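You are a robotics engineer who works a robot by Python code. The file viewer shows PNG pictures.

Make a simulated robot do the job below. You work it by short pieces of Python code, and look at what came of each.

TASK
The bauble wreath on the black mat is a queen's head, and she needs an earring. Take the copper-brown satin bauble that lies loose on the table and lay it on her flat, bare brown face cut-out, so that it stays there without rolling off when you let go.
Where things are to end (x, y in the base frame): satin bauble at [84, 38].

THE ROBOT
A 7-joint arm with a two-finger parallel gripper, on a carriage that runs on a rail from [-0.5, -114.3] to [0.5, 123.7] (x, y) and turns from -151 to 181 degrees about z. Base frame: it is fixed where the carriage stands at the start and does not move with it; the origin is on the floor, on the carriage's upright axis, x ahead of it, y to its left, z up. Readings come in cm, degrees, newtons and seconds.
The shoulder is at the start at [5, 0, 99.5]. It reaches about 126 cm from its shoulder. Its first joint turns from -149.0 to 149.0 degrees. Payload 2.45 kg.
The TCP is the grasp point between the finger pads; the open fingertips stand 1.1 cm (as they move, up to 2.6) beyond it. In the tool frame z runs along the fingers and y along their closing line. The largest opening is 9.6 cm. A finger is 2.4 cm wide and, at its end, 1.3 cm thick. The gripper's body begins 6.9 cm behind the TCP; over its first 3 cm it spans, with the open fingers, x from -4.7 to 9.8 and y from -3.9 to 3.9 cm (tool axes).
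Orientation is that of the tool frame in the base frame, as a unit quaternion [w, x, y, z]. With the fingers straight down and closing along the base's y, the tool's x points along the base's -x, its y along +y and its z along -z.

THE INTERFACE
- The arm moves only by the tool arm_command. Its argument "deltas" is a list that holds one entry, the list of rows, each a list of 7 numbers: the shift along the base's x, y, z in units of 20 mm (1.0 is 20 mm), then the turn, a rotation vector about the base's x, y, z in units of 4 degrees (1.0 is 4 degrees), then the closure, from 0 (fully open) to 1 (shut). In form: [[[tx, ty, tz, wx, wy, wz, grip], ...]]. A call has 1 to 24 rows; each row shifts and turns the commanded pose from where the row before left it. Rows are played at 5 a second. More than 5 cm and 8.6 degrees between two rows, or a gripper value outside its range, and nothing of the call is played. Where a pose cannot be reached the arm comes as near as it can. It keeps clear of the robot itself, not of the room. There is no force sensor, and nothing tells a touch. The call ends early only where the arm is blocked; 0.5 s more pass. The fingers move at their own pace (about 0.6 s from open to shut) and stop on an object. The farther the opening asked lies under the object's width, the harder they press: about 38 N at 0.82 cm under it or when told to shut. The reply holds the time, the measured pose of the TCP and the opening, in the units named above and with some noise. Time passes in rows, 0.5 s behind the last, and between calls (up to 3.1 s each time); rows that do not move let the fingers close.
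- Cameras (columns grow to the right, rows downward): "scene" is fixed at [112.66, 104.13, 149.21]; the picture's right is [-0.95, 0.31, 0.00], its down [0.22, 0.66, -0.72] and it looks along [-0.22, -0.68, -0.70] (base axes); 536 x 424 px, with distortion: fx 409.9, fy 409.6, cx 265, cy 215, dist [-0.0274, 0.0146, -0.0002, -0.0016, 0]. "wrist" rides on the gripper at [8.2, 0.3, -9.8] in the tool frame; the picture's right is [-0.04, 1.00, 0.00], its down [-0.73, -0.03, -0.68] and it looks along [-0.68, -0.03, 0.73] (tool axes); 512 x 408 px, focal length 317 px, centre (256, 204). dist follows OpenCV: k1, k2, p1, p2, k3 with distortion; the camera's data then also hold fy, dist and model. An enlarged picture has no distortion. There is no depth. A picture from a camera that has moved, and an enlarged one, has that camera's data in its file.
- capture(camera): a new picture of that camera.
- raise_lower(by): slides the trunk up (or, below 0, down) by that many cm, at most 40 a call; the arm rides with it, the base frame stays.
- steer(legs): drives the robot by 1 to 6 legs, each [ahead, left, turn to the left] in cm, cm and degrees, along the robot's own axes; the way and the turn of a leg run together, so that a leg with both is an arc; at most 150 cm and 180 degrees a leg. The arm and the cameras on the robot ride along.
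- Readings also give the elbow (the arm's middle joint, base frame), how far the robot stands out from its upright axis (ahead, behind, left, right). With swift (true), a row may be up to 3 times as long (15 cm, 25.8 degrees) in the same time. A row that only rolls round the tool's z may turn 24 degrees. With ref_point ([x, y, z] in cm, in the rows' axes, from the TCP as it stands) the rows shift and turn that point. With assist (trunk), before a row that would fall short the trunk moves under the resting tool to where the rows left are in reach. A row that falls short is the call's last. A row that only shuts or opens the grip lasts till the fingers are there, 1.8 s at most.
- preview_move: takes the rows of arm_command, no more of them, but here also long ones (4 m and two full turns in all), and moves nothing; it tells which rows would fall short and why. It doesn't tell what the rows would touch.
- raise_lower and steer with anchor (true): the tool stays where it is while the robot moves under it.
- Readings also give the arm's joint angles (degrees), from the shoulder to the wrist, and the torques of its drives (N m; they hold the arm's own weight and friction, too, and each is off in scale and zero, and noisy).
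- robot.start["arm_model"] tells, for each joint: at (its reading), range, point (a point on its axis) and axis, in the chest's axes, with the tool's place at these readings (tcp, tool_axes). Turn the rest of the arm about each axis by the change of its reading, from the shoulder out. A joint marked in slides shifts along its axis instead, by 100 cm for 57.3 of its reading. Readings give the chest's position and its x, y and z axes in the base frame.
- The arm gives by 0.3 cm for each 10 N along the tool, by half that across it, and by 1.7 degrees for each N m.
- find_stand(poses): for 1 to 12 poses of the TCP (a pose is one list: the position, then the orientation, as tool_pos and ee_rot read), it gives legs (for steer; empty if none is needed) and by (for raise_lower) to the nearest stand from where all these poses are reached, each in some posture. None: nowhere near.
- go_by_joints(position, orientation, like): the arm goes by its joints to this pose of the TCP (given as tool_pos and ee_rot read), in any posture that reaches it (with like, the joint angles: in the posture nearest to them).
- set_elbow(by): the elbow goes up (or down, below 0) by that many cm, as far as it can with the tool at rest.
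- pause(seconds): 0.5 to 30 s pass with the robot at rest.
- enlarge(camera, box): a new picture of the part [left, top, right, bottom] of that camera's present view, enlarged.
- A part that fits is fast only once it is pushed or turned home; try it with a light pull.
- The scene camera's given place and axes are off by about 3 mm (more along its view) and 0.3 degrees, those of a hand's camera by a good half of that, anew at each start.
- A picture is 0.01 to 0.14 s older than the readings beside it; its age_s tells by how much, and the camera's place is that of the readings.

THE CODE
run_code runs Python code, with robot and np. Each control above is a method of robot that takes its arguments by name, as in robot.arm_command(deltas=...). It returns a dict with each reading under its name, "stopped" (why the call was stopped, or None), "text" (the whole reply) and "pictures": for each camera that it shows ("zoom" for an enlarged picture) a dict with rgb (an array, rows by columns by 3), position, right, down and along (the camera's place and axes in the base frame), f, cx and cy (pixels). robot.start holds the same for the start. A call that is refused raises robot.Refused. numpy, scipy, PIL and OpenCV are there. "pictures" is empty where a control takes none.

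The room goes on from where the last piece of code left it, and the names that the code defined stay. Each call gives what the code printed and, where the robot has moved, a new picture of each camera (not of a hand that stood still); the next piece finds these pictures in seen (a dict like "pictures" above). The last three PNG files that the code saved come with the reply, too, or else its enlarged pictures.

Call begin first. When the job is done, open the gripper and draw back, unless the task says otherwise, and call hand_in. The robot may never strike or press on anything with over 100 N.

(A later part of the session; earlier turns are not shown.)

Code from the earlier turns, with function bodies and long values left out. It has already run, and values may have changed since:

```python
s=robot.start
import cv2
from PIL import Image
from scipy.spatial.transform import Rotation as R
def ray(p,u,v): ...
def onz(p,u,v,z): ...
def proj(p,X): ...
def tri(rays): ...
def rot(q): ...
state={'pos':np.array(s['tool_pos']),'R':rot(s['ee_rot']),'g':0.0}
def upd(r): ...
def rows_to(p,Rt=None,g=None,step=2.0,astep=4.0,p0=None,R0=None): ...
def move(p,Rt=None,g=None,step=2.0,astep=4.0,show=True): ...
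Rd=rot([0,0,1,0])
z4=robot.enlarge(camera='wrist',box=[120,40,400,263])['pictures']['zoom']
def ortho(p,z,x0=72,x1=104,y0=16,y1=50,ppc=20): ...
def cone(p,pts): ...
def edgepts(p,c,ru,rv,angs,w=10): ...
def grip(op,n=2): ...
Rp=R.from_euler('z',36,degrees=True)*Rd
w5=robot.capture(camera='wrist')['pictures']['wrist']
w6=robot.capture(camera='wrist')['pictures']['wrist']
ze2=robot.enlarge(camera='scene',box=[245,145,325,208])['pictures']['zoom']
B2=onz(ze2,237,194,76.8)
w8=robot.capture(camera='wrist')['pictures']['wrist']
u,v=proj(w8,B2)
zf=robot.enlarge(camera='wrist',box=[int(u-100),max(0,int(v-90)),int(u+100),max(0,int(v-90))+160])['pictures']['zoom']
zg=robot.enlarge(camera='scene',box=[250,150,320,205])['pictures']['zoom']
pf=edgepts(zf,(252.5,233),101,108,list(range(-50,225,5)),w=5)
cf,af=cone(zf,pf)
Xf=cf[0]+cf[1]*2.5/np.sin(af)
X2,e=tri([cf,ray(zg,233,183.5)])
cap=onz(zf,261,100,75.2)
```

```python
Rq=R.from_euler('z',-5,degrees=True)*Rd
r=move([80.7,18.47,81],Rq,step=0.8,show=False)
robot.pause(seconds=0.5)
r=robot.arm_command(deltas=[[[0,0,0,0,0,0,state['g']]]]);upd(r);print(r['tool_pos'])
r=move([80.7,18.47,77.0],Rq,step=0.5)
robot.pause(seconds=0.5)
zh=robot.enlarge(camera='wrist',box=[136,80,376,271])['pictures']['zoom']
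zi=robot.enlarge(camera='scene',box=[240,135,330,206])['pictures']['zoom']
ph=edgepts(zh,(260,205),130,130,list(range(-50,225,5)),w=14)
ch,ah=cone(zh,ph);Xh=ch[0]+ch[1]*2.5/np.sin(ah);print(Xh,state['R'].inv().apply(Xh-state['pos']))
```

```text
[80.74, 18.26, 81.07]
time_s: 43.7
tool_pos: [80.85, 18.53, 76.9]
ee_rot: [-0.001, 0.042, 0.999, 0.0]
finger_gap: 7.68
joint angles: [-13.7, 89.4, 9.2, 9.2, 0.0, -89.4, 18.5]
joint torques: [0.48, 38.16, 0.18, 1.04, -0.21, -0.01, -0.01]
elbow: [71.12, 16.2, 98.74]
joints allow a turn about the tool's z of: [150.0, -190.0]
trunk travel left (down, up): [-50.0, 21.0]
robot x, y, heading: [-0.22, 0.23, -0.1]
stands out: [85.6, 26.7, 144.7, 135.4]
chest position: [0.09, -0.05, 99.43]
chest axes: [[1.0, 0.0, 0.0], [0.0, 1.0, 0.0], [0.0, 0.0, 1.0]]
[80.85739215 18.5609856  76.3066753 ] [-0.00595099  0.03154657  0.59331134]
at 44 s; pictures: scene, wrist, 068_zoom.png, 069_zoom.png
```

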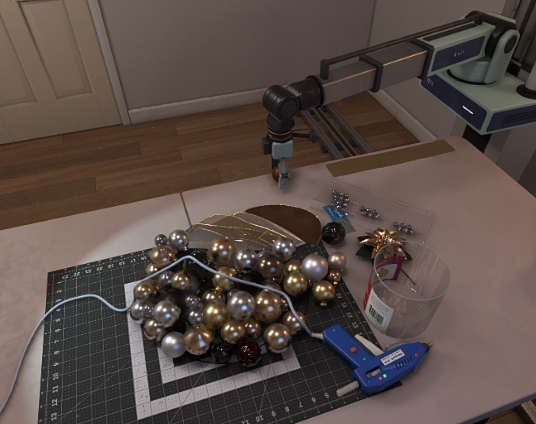

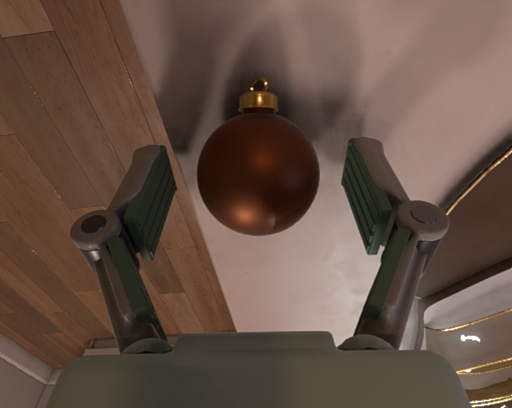

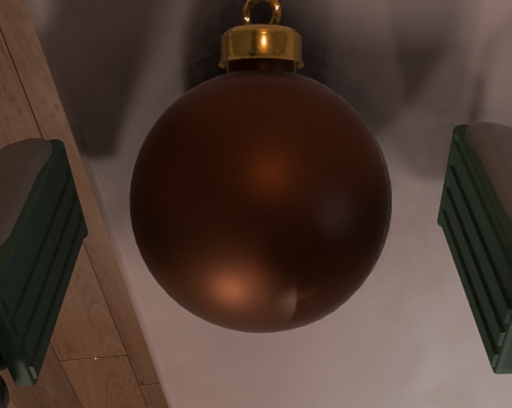

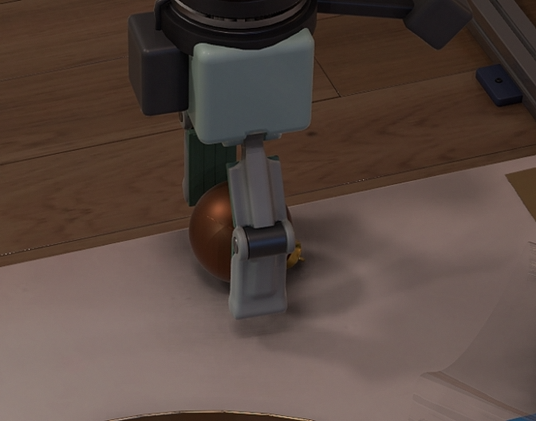

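```python
def balltool(c=(261,204),r_=130):
    rr=robot.enlarge(camera='wrist',box=[136,80,376,271]);z=rr['pictures']['zoom']
    p=edgepts(z,c,r_,r_,list(range(45,136,5))+list(range(-65,-35,4))+list(range(215,245,4)),w=10)
    cc,a=cone(z,p);X=cc[0]+cc[1]*2.5/np.sin(a)
    M=np.array([z['right'],z['down'],z['along']])
    return np.round(M@(X-z['position']),3),z
print(balltool()[0])
for op in (6.6,5.8,5.3): grip(op)
r=grip(4.15,4)
print(r['joint torques'],balltool()[0])
zpick=state['pos'][2]
r=move(state['pos']+[0,0,1.0],step=0.25,show=False);print(r['tool_pos'],r['finger_gap'],r['joint torques'],balltool()[0])
for i in range(2):
    r=robot.pause(seconds=2);upd(r);b,z=balltool();print(r['tool_pos'],r['finger_gap'],b)
zi=robot.enlarge(camera='scene',box=[240,135,330,206])['pictures']['zoom']
```

```text
[ 0.067 -1.187 13.205]
6.6 6.6 [80.84, 18.53, 76.91] None
5.8 5.8 [80.84, 18.53, 76.92] None
5.3 5.27 [80.84, 18.53, 76.92] None
4.15 4.91 [80.84, 18.53, 76.92] None
[0.56, 38.56, 0.25, 0.79, -0.23, -0.09, -0.01] [ 0.042 -1.186 13.253]
[80.65, 18.32, 77.99] 4.91 [0.57, 39.39, 0.7, 1.97, -0.25, -0.17, 0.0] [ 0.042 -1.188 13.225]
[80.66, 18.33, 77.98] 4.91 [ 0.043 -1.19  13.224]
[80.67, 18.33, 77.99] 4.91 [ 0.042 -1.19  13.224]
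at 53 s; pictures: scene, wrist, 080_zoom.png, 082_zoom.png, 083_zoom.png
```

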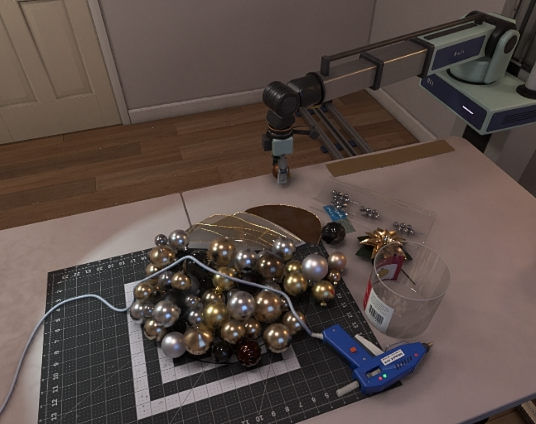

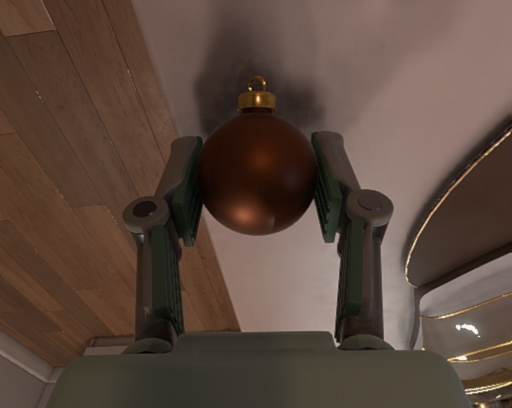

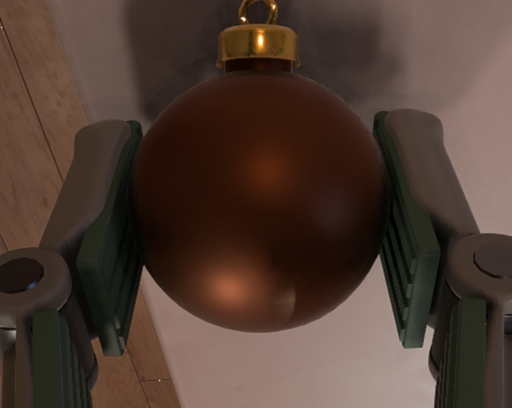

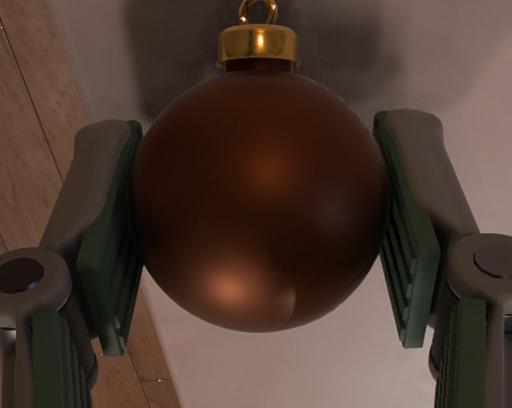

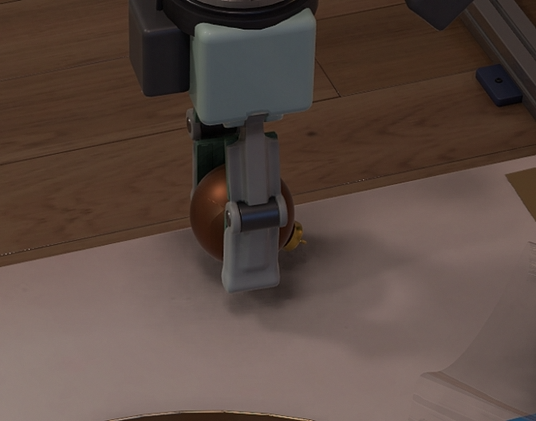

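```python
def smooth(p,Rt,n):
    d=np.array(p,float)-state['pos']; w=(Rt*state['R'].inv()).as_rotvec(degrees=True)
    t=np.linspace(0,1,n+1); f=np.diff(3*t**2-2*t**3)
    rows=[list(map(float,list(d*k/2)+list(w*k/4)+[state['g']])) for k in f]
    r=robot.arm_command(deltas=[rows]);upd(r)
    r=robot.pause(seconds=0.5);upd(r)
    print(r['tool_pos'],r['ee_rot'],r['finger_gap'],r['joint torques'],r['stopped']);return r
for p,yaw,n in (([80.8,19.5,79.0],-5,8),([81.5,26,79.0],15,16),([82.5,34,79.2],36,18)):
    r=smooth(p,R.from_euler('z',yaw,degrees=True)*Rd,n)
    if r['finger_gap']<4.7: print('LOST');break
    b,z=balltool();print(b)
    if np.linalg.norm(b-[0.042,-1.19,13.224])>0.3: print('shifted');break
```

```text
[80.75, 19.68, 78.92] [-0.001, 0.047, 0.999, 0.0] 4.91 [0.78, 38.67, 1.13, 2.1, -0.25, -0.08, -0.06] None
[ 0.043 -1.203 13.129]
[81.56, 26.08, 79.08] [0.0, -0.129, 0.992, 0.001] 4.91 [0.61, 40.29, 1.04, 1.85, -0.27, -0.09, 0.0] None
[ 0.03  -1.21  13.174]
[82.63, 33.93, 79.32] [-0.001, -0.31, 0.951, -0.002] 4.91 [0.8, 42.1, 1.09, 1.98, -0.28, -0.12, -0.02] None
[ 0.059 -1.169 13.396]
at 64 s; pictures: scene, wrist, 087_zoom.png, 090_zoom.png, 093_zoom.png
```

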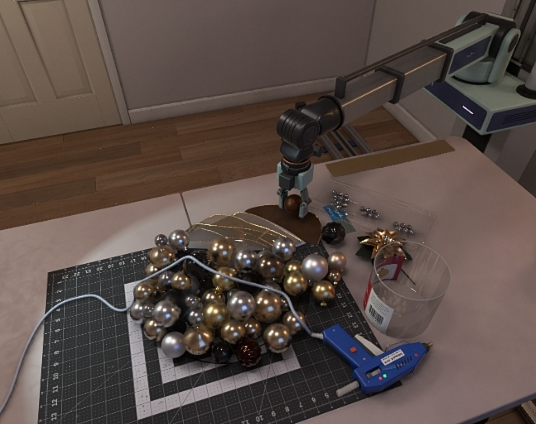

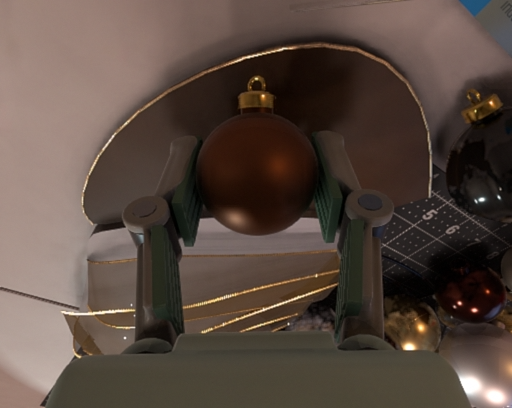

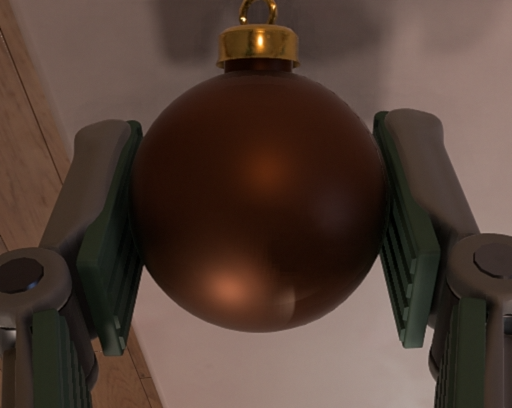

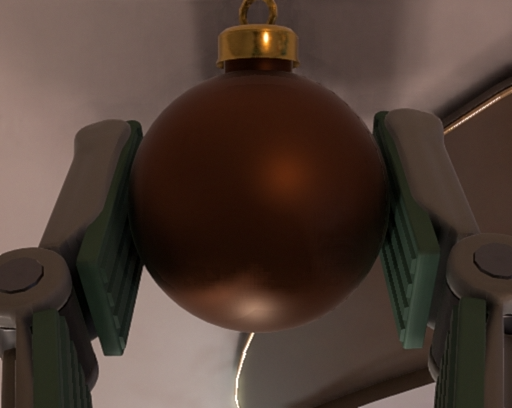

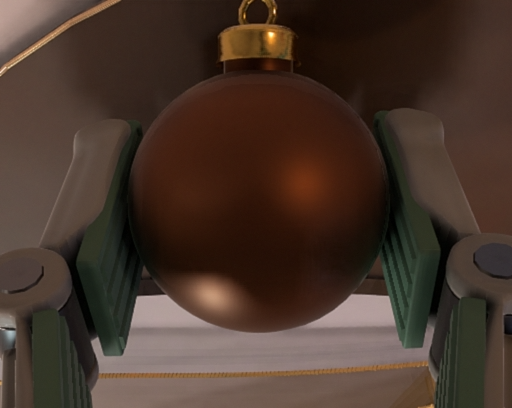

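```python
w9=seen['wrist']
print('corner',tri([ray(w5,367,92),ray(w6,398.5,134),ray(w9,431,197),ray(z4,409,229)]))
print('corner',tri([ray(w5,367,92),ray(w6,398.5,134),ray(w9,431,197)]))
print('five',tri([ray(w5,375,115),ray(w6,402,159),ray(w9,429,215),ray(z4,416,252)]))
# rim height by agreement of the views
def rimpts(p,z,cen=(84,37)):
    out=[]
    g=p['rgb'].astype('f4');g=g[...,0]+g[...,1]-1.0*g[...,2]
    for a in np.radians(np.arange(150,291,5)):
        t=np.arange(4.5,11.5,0.02)
        P=np.stack([cen[0]+t*np.cos(a),cen[1]+t*np.sin(a),np.full_like(t,z)],-1)
        u,v=proj(p,P)
        val=cv2.remap(g,u[:,None].astype('f4'),v[:,None].astype('f4'),cv2.INTER_LINEAR)[:,0]
        val2=val-np.convolve(val,np.ones(25)/25,'same')
        ok=(u>3)&(v>3)&(u<508)&(v<400);ok[:13]=False;ok[-13:]=False
        ok=np.convolve(ok,np.ones(25),'same')>24
        val2[~ok]=0
        i=np.argmax(val2); out.append(t[i] if val2[i]>25 else np.nan)
    return np.array(out)
for z in (74,74.3,74.6,74.9,75.2):
    a,b,c=rimpts(z4,z),rimpts(w9,z),rimpts(w6,z)
    print(z,np.nanmedian(np.abs(a-b)),np.nanmedian(a-b),np.nanmedian(a-c),np.nanmedian(b-c))
r=smooth([84,38,78.8],Rp,12)
zi=robot.enlarge(camera='scene',box=[250,175,340,246])['pictures']['zoom']
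```

```text
corner (array([80.44244617, 45.00028388, 75.01748651]), [np.float64(0.05968754952225104), np.float64(0.07137743255962736), np.float64(0.06860807510514107), np.float64(0.08046068972567638)])
corner (array([80.44119808, 44.90210421, 75.14304138]), [np.float64(0.05213823557946939), np.float64(0.0785678846618924), np.float64(0.0296703514807674)])
five (array([81.65575597, 47.25445924, 74.15597336]), [np.float64(0.11719761529612528), np.float64(0.08219299686408307), np.float64(0.17894181651628455), np.float64(0.07746936270788289)])
74 0.019999999999999574 0.019999999999999574 -0.4499999999999904 -0.4499999999999904
74.3 0.05999999999999872 0.05999999999999872 -0.33999999999999275 -0.33999999999999275
74.6 0.09999999999999787 0.09999999999999787 -0.19999999999999574 -0.24999999999999467
74.9 0.11999999999999744 0.11999999999999744 -0.0799999999999983 -0.1599999999999966
75.2 0.13999999999999702 0.13999999999999702 0.049999999999998934 -0.0799999999999983
[83.91, 37.96, 78.69] [0.002, -0.311, 0.95, 0.002] 4.91 [0.62, 43.66, 0.73, 1.3, -0.25, -0.11, -0.02] None
at 67 s; pictures: scene, wrist, 097_zoom.png
```

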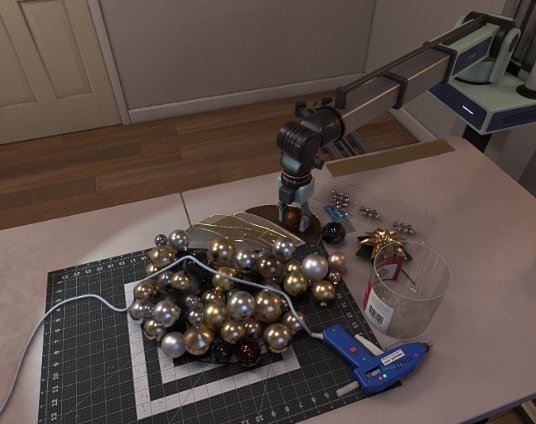

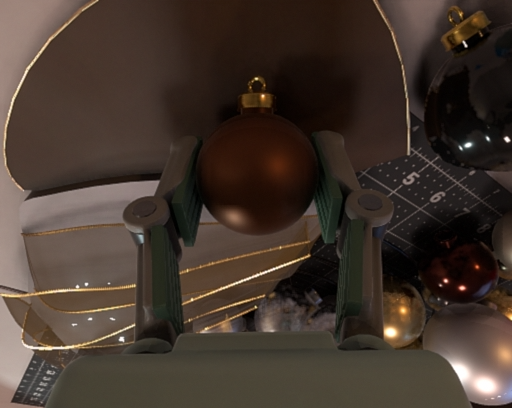

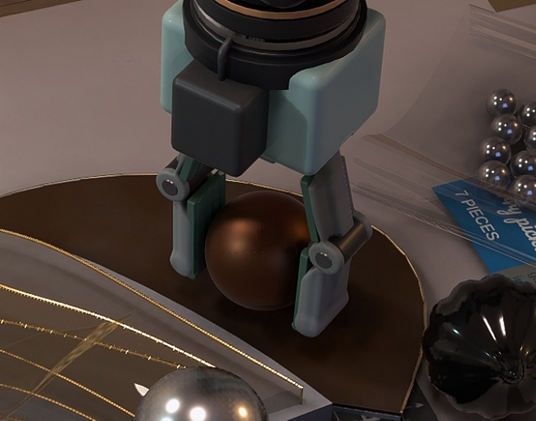

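```python
def nudge(d):
    r=robot.arm_command(deltas=[[[d[0]/2,d[1]/2,d[2]/2,0,0,0,state['g']],[0,0,0,0,0,0,state['g']]]]);upd(r);return r
r=nudge([0.05,0.02,-0.2]);print(r['tool_pos'],r['joint torques'])
T=[r['joint torques'][1]]
for i in range(11):
    r=nudge([0,0,-0.1]);t=r['joint torques'][1]
    print(r['tool_pos'],r['ee_rot'],r['finger_gap'],r['joint torques'])
    if t<np.median(T)-1.8: print('touch');break
    T.append(t)
    if r['tool_pos'][2]<77.4:break
b,z=balltool();print(b)
zi=robot.enlarge(camera='scene',box=[262,190,322,237])['pictures']['zoom']
```

```text
[83.92, 38.0, 78.55] [0.45, 43.13, 0.45, 1.81, -0.25, 0.01, -0.01]
[83.96, 38.15, 78.36] [0.002, -0.311, 0.95, 0.002] 4.91 [0.64, 42.9, 0.6, 1.82, -0.27, -0.03, -0.04]
[84.03, 37.96, 78.33] [0.002, -0.311, 0.95, 0.002] 4.91 [1.06, 43.09, 0.68, 1.13, -0.23, 0.03, -0.06]
[83.91, 38.03, 78.2] [0.002, -0.311, 0.95, 0.002] 4.91 [0.51, 42.99, 0.69, 1.75, -0.23, -0.02, 0.02]
[83.98, 37.92, 78.17] [0.002, -0.311, 0.95, 0.002] 4.91 [0.66, 43.31, 0.59, 1.69, -0.27, -0.03, -0.02]
[83.98, 37.98, 78.0] [0.002, -0.311, 0.95, 0.002] 4.91 [0.64, 43.18, 0.51, 1.44, -0.24, -0.07, -0.02]
[84.03, 37.87, 77.97] [0.002, -0.311, 0.95, 0.002] 4.91 [0.58, 42.85, 0.74, 1.51, -0.3, -0.02, -0.02]
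[84.04, 37.88, 77.97] [0.002, -0.311, 0.95, 0.002] 4.91 [0.5, 43.66, 0.55, 1.41, -0.29, -0.09, 0.0]
[83.92, 37.98, 77.86] [0.002, -0.311, 0.95, 0.002] 4.91 [0.26, 43.21, 0.16, 0.75, -0.29, -0.05, 0.0]
[83.97, 37.9, 77.6] [0.002, -0.311, 0.95, 0.002] 4.91 [0.57, 41.12, 0.75, 1.45, -0.27, -0.11, 0.0]
touch
[ 0.054 -1.169 13.312]
at 72 s; pictures: scene, wrist, 109_zoom.png, 110_zoom.png
```

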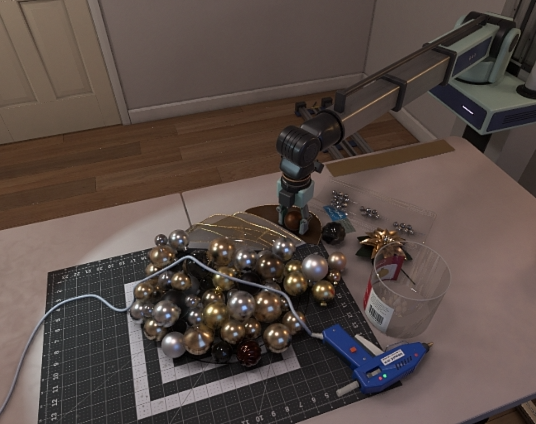

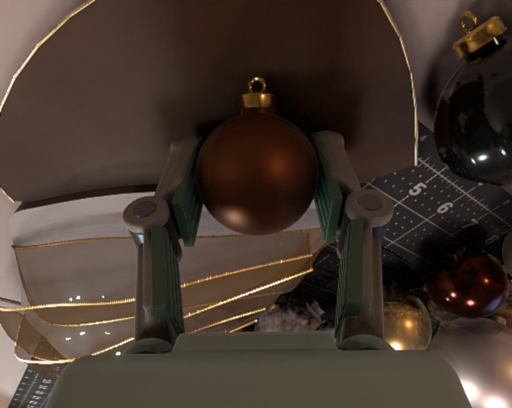

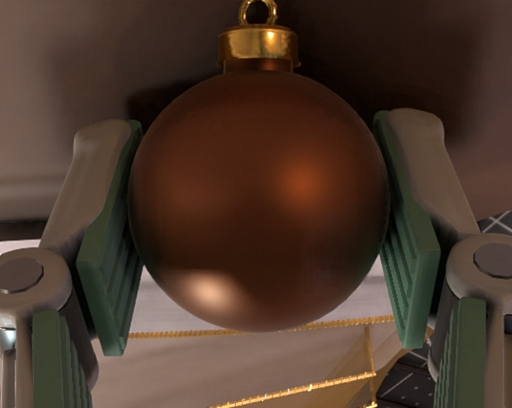

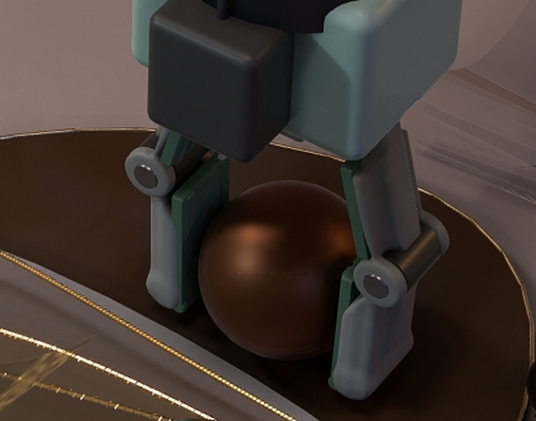

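```python
ts=[]
for i in range(3):
    r=robot.pause(seconds=0.5);upd(r);ts.append(r['joint torques'][1]);print(r['tool_pos'],r['joint torques'])
if np.mean(ts)<42.2:
    r=grip(4.75,3);print(r['joint torques'])
    r=grip(5.4,3);print(r['joint torques'])
    r=grip(6.0,3)
    for i in range(2):
        r=robot.pause(seconds=2);upd(r);print(r['joint torques'],balltool()[0])
    zi=robot.enlarge(camera='scene',box=[262,190,322,237])['pictures']['zoom']
else: print('no touch confirmed')
```

```text
[83.97, 37.9, 77.6] [0.46, 40.42, -0.03, 0.56, -0.24, -0.12, 0.02]
[83.97, 37.9, 77.6] [0.6, 40.4, 0.06, -0.17, -0.28, -0.17, -0.02]
[83.97, 37.9, 77.6] [0.74, 39.79, -0.26, 0.16, -0.22, -0.23, 0.01]
4.75 4.91 [83.97, 37.83, 77.53] None
[0.58, 43.54, 0.44, 1.02, -0.26, -0.1, -0.02]
5.4 5.45 [83.97, 37.84, 77.53] None
[0.46, 43.4, 0.44, 0.94, -0.26, -0.07, -0.02]
6.0 6.06 [83.97, 37.84, 77.53] None
[0.58, 43.66, 0.28, 0.94, -0.28, -0.11, 0.01] [ 0.035 -1.082 13.255]
[0.41, 43.44, 0.44, 1.23, -0.28, -0.08, -0.02] [ 0.037 -1.078 13.289]
at 81 s; pictures: scene, wrist, 119_zoom.png, 121_zoom.png, 122_zoom.png
```

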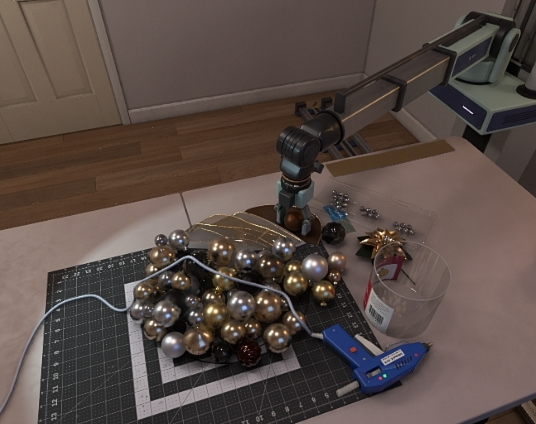

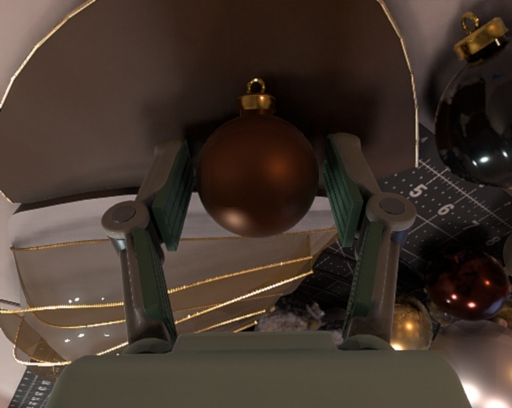

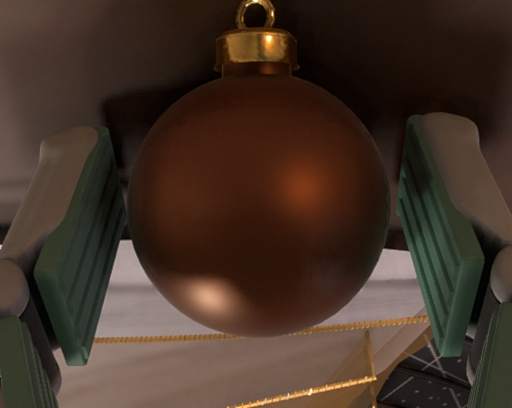

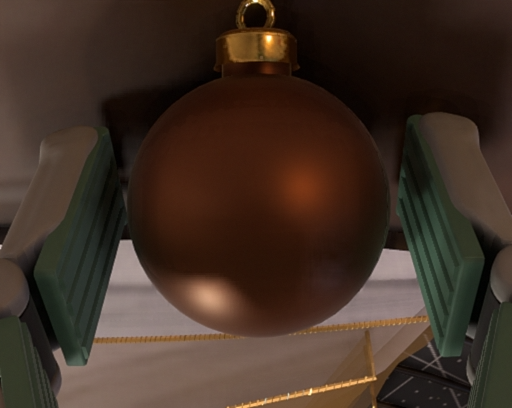

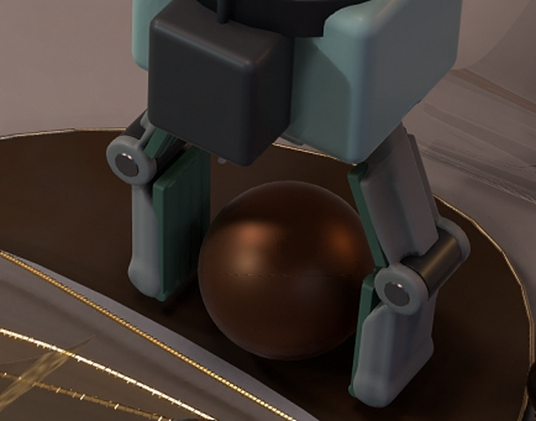

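```python
grip(7.0,3)
r=smooth(state['pos']+[0,0,9],Rp,18)
state['g']=0.0
r=smooth([80,31,95],Rp,14)
za1=robot.enlarge(camera='scene',box=[262,190,322,237])['pictures']['zoom']
r=robot.pause(seconds=10);upd(r)
wf=robot.capture(camera='wrist')['pictures']['wrist']
u,v=proj(wf,[84,38,77.2])
zw=robot.enlarge(camera='wrist',box=[int(u-70),int(v-56),int(u+70),int(v+56)])['pictures']['zoom']
za2=robot.enlarge(camera='scene',box=[262,190,322,237])['pictures']['zoom']
```

```text
7.0 7.06 [83.96, 37.84, 77.53] None
[83.89, 37.96, 86.49] [0.001, -0.311, 0.95, 0.001] 7.06 [0.72, 43.15, 3.68, 4.98, -0.23, -0.07, 0.0] None
[80.08, 30.88, 95.1] [0.0, -0.307, 0.952, -0.001] 9.61 [0.58, 39.97, 7.52, 10.08, -0.27, -0.13, -0.03] None
at 99 s; pictures: scene, wrist, 129_zoom.png, 132_zoom.png, 133_zoom.png
```

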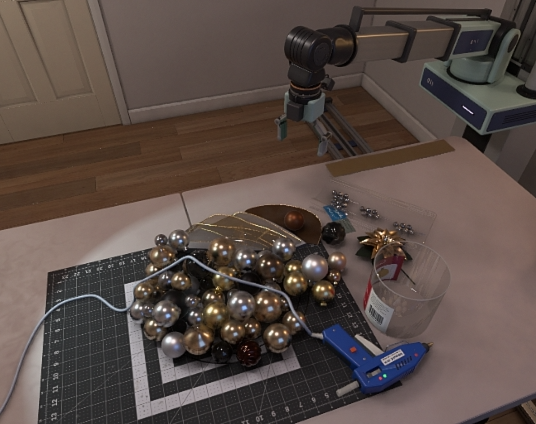

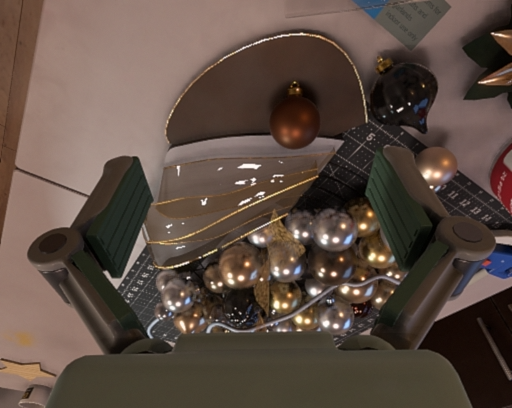

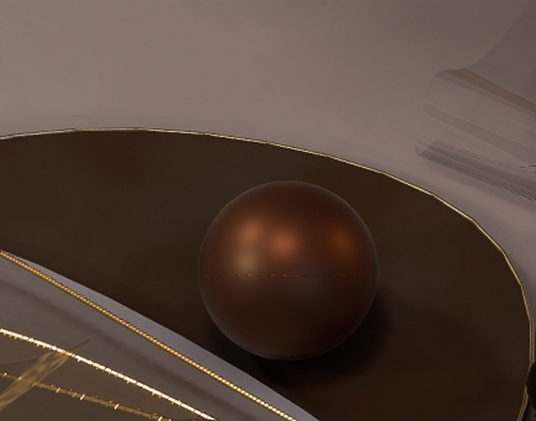

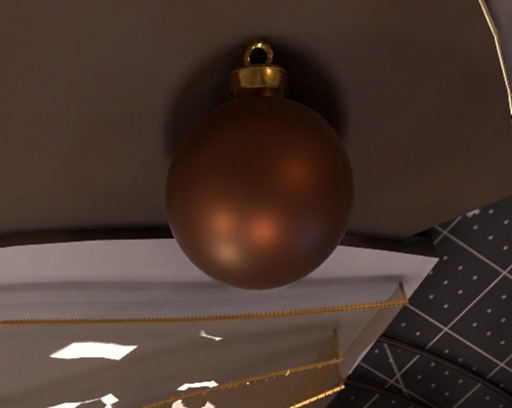

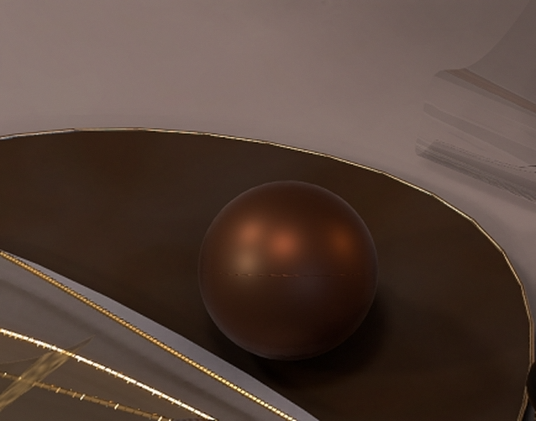

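```python
print(tri([ray(za2,288,270),ray(zw,259.5,192)]))
a=s['pictures']['scene']['rgb'];b=robot.capture(camera='scene')['pictures']['scene']['rgb']
af=cv2.GaussianBlur(a.astype('f4'),(0,0),1);bf=cv2.GaussianBlur(b.astype('f4'),(0,0),1)
bf*=af[250:].mean((0,1))/bf[250:].mean((0,1))
d=np.clip(np.abs(af-bf)*5,0,255).astype('u1')
Image.fromarray(np.hstack([a,b,d])).save('cmp.png')
```

```text
(array([83.52160119, 37.73976698, 77.40848541]), [np.float64(0.05696142442063363), np.float64(0.05696142442061647)])
at 99 s; pictures: cmp.png
```

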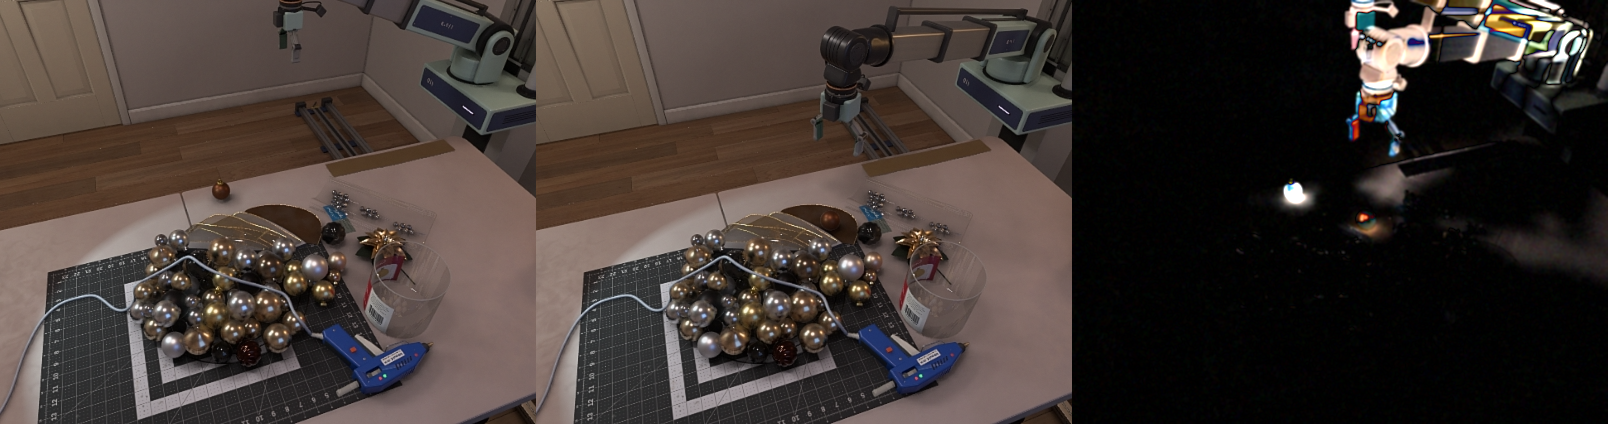

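Request:
hand_in()

```text
Handed in.
```

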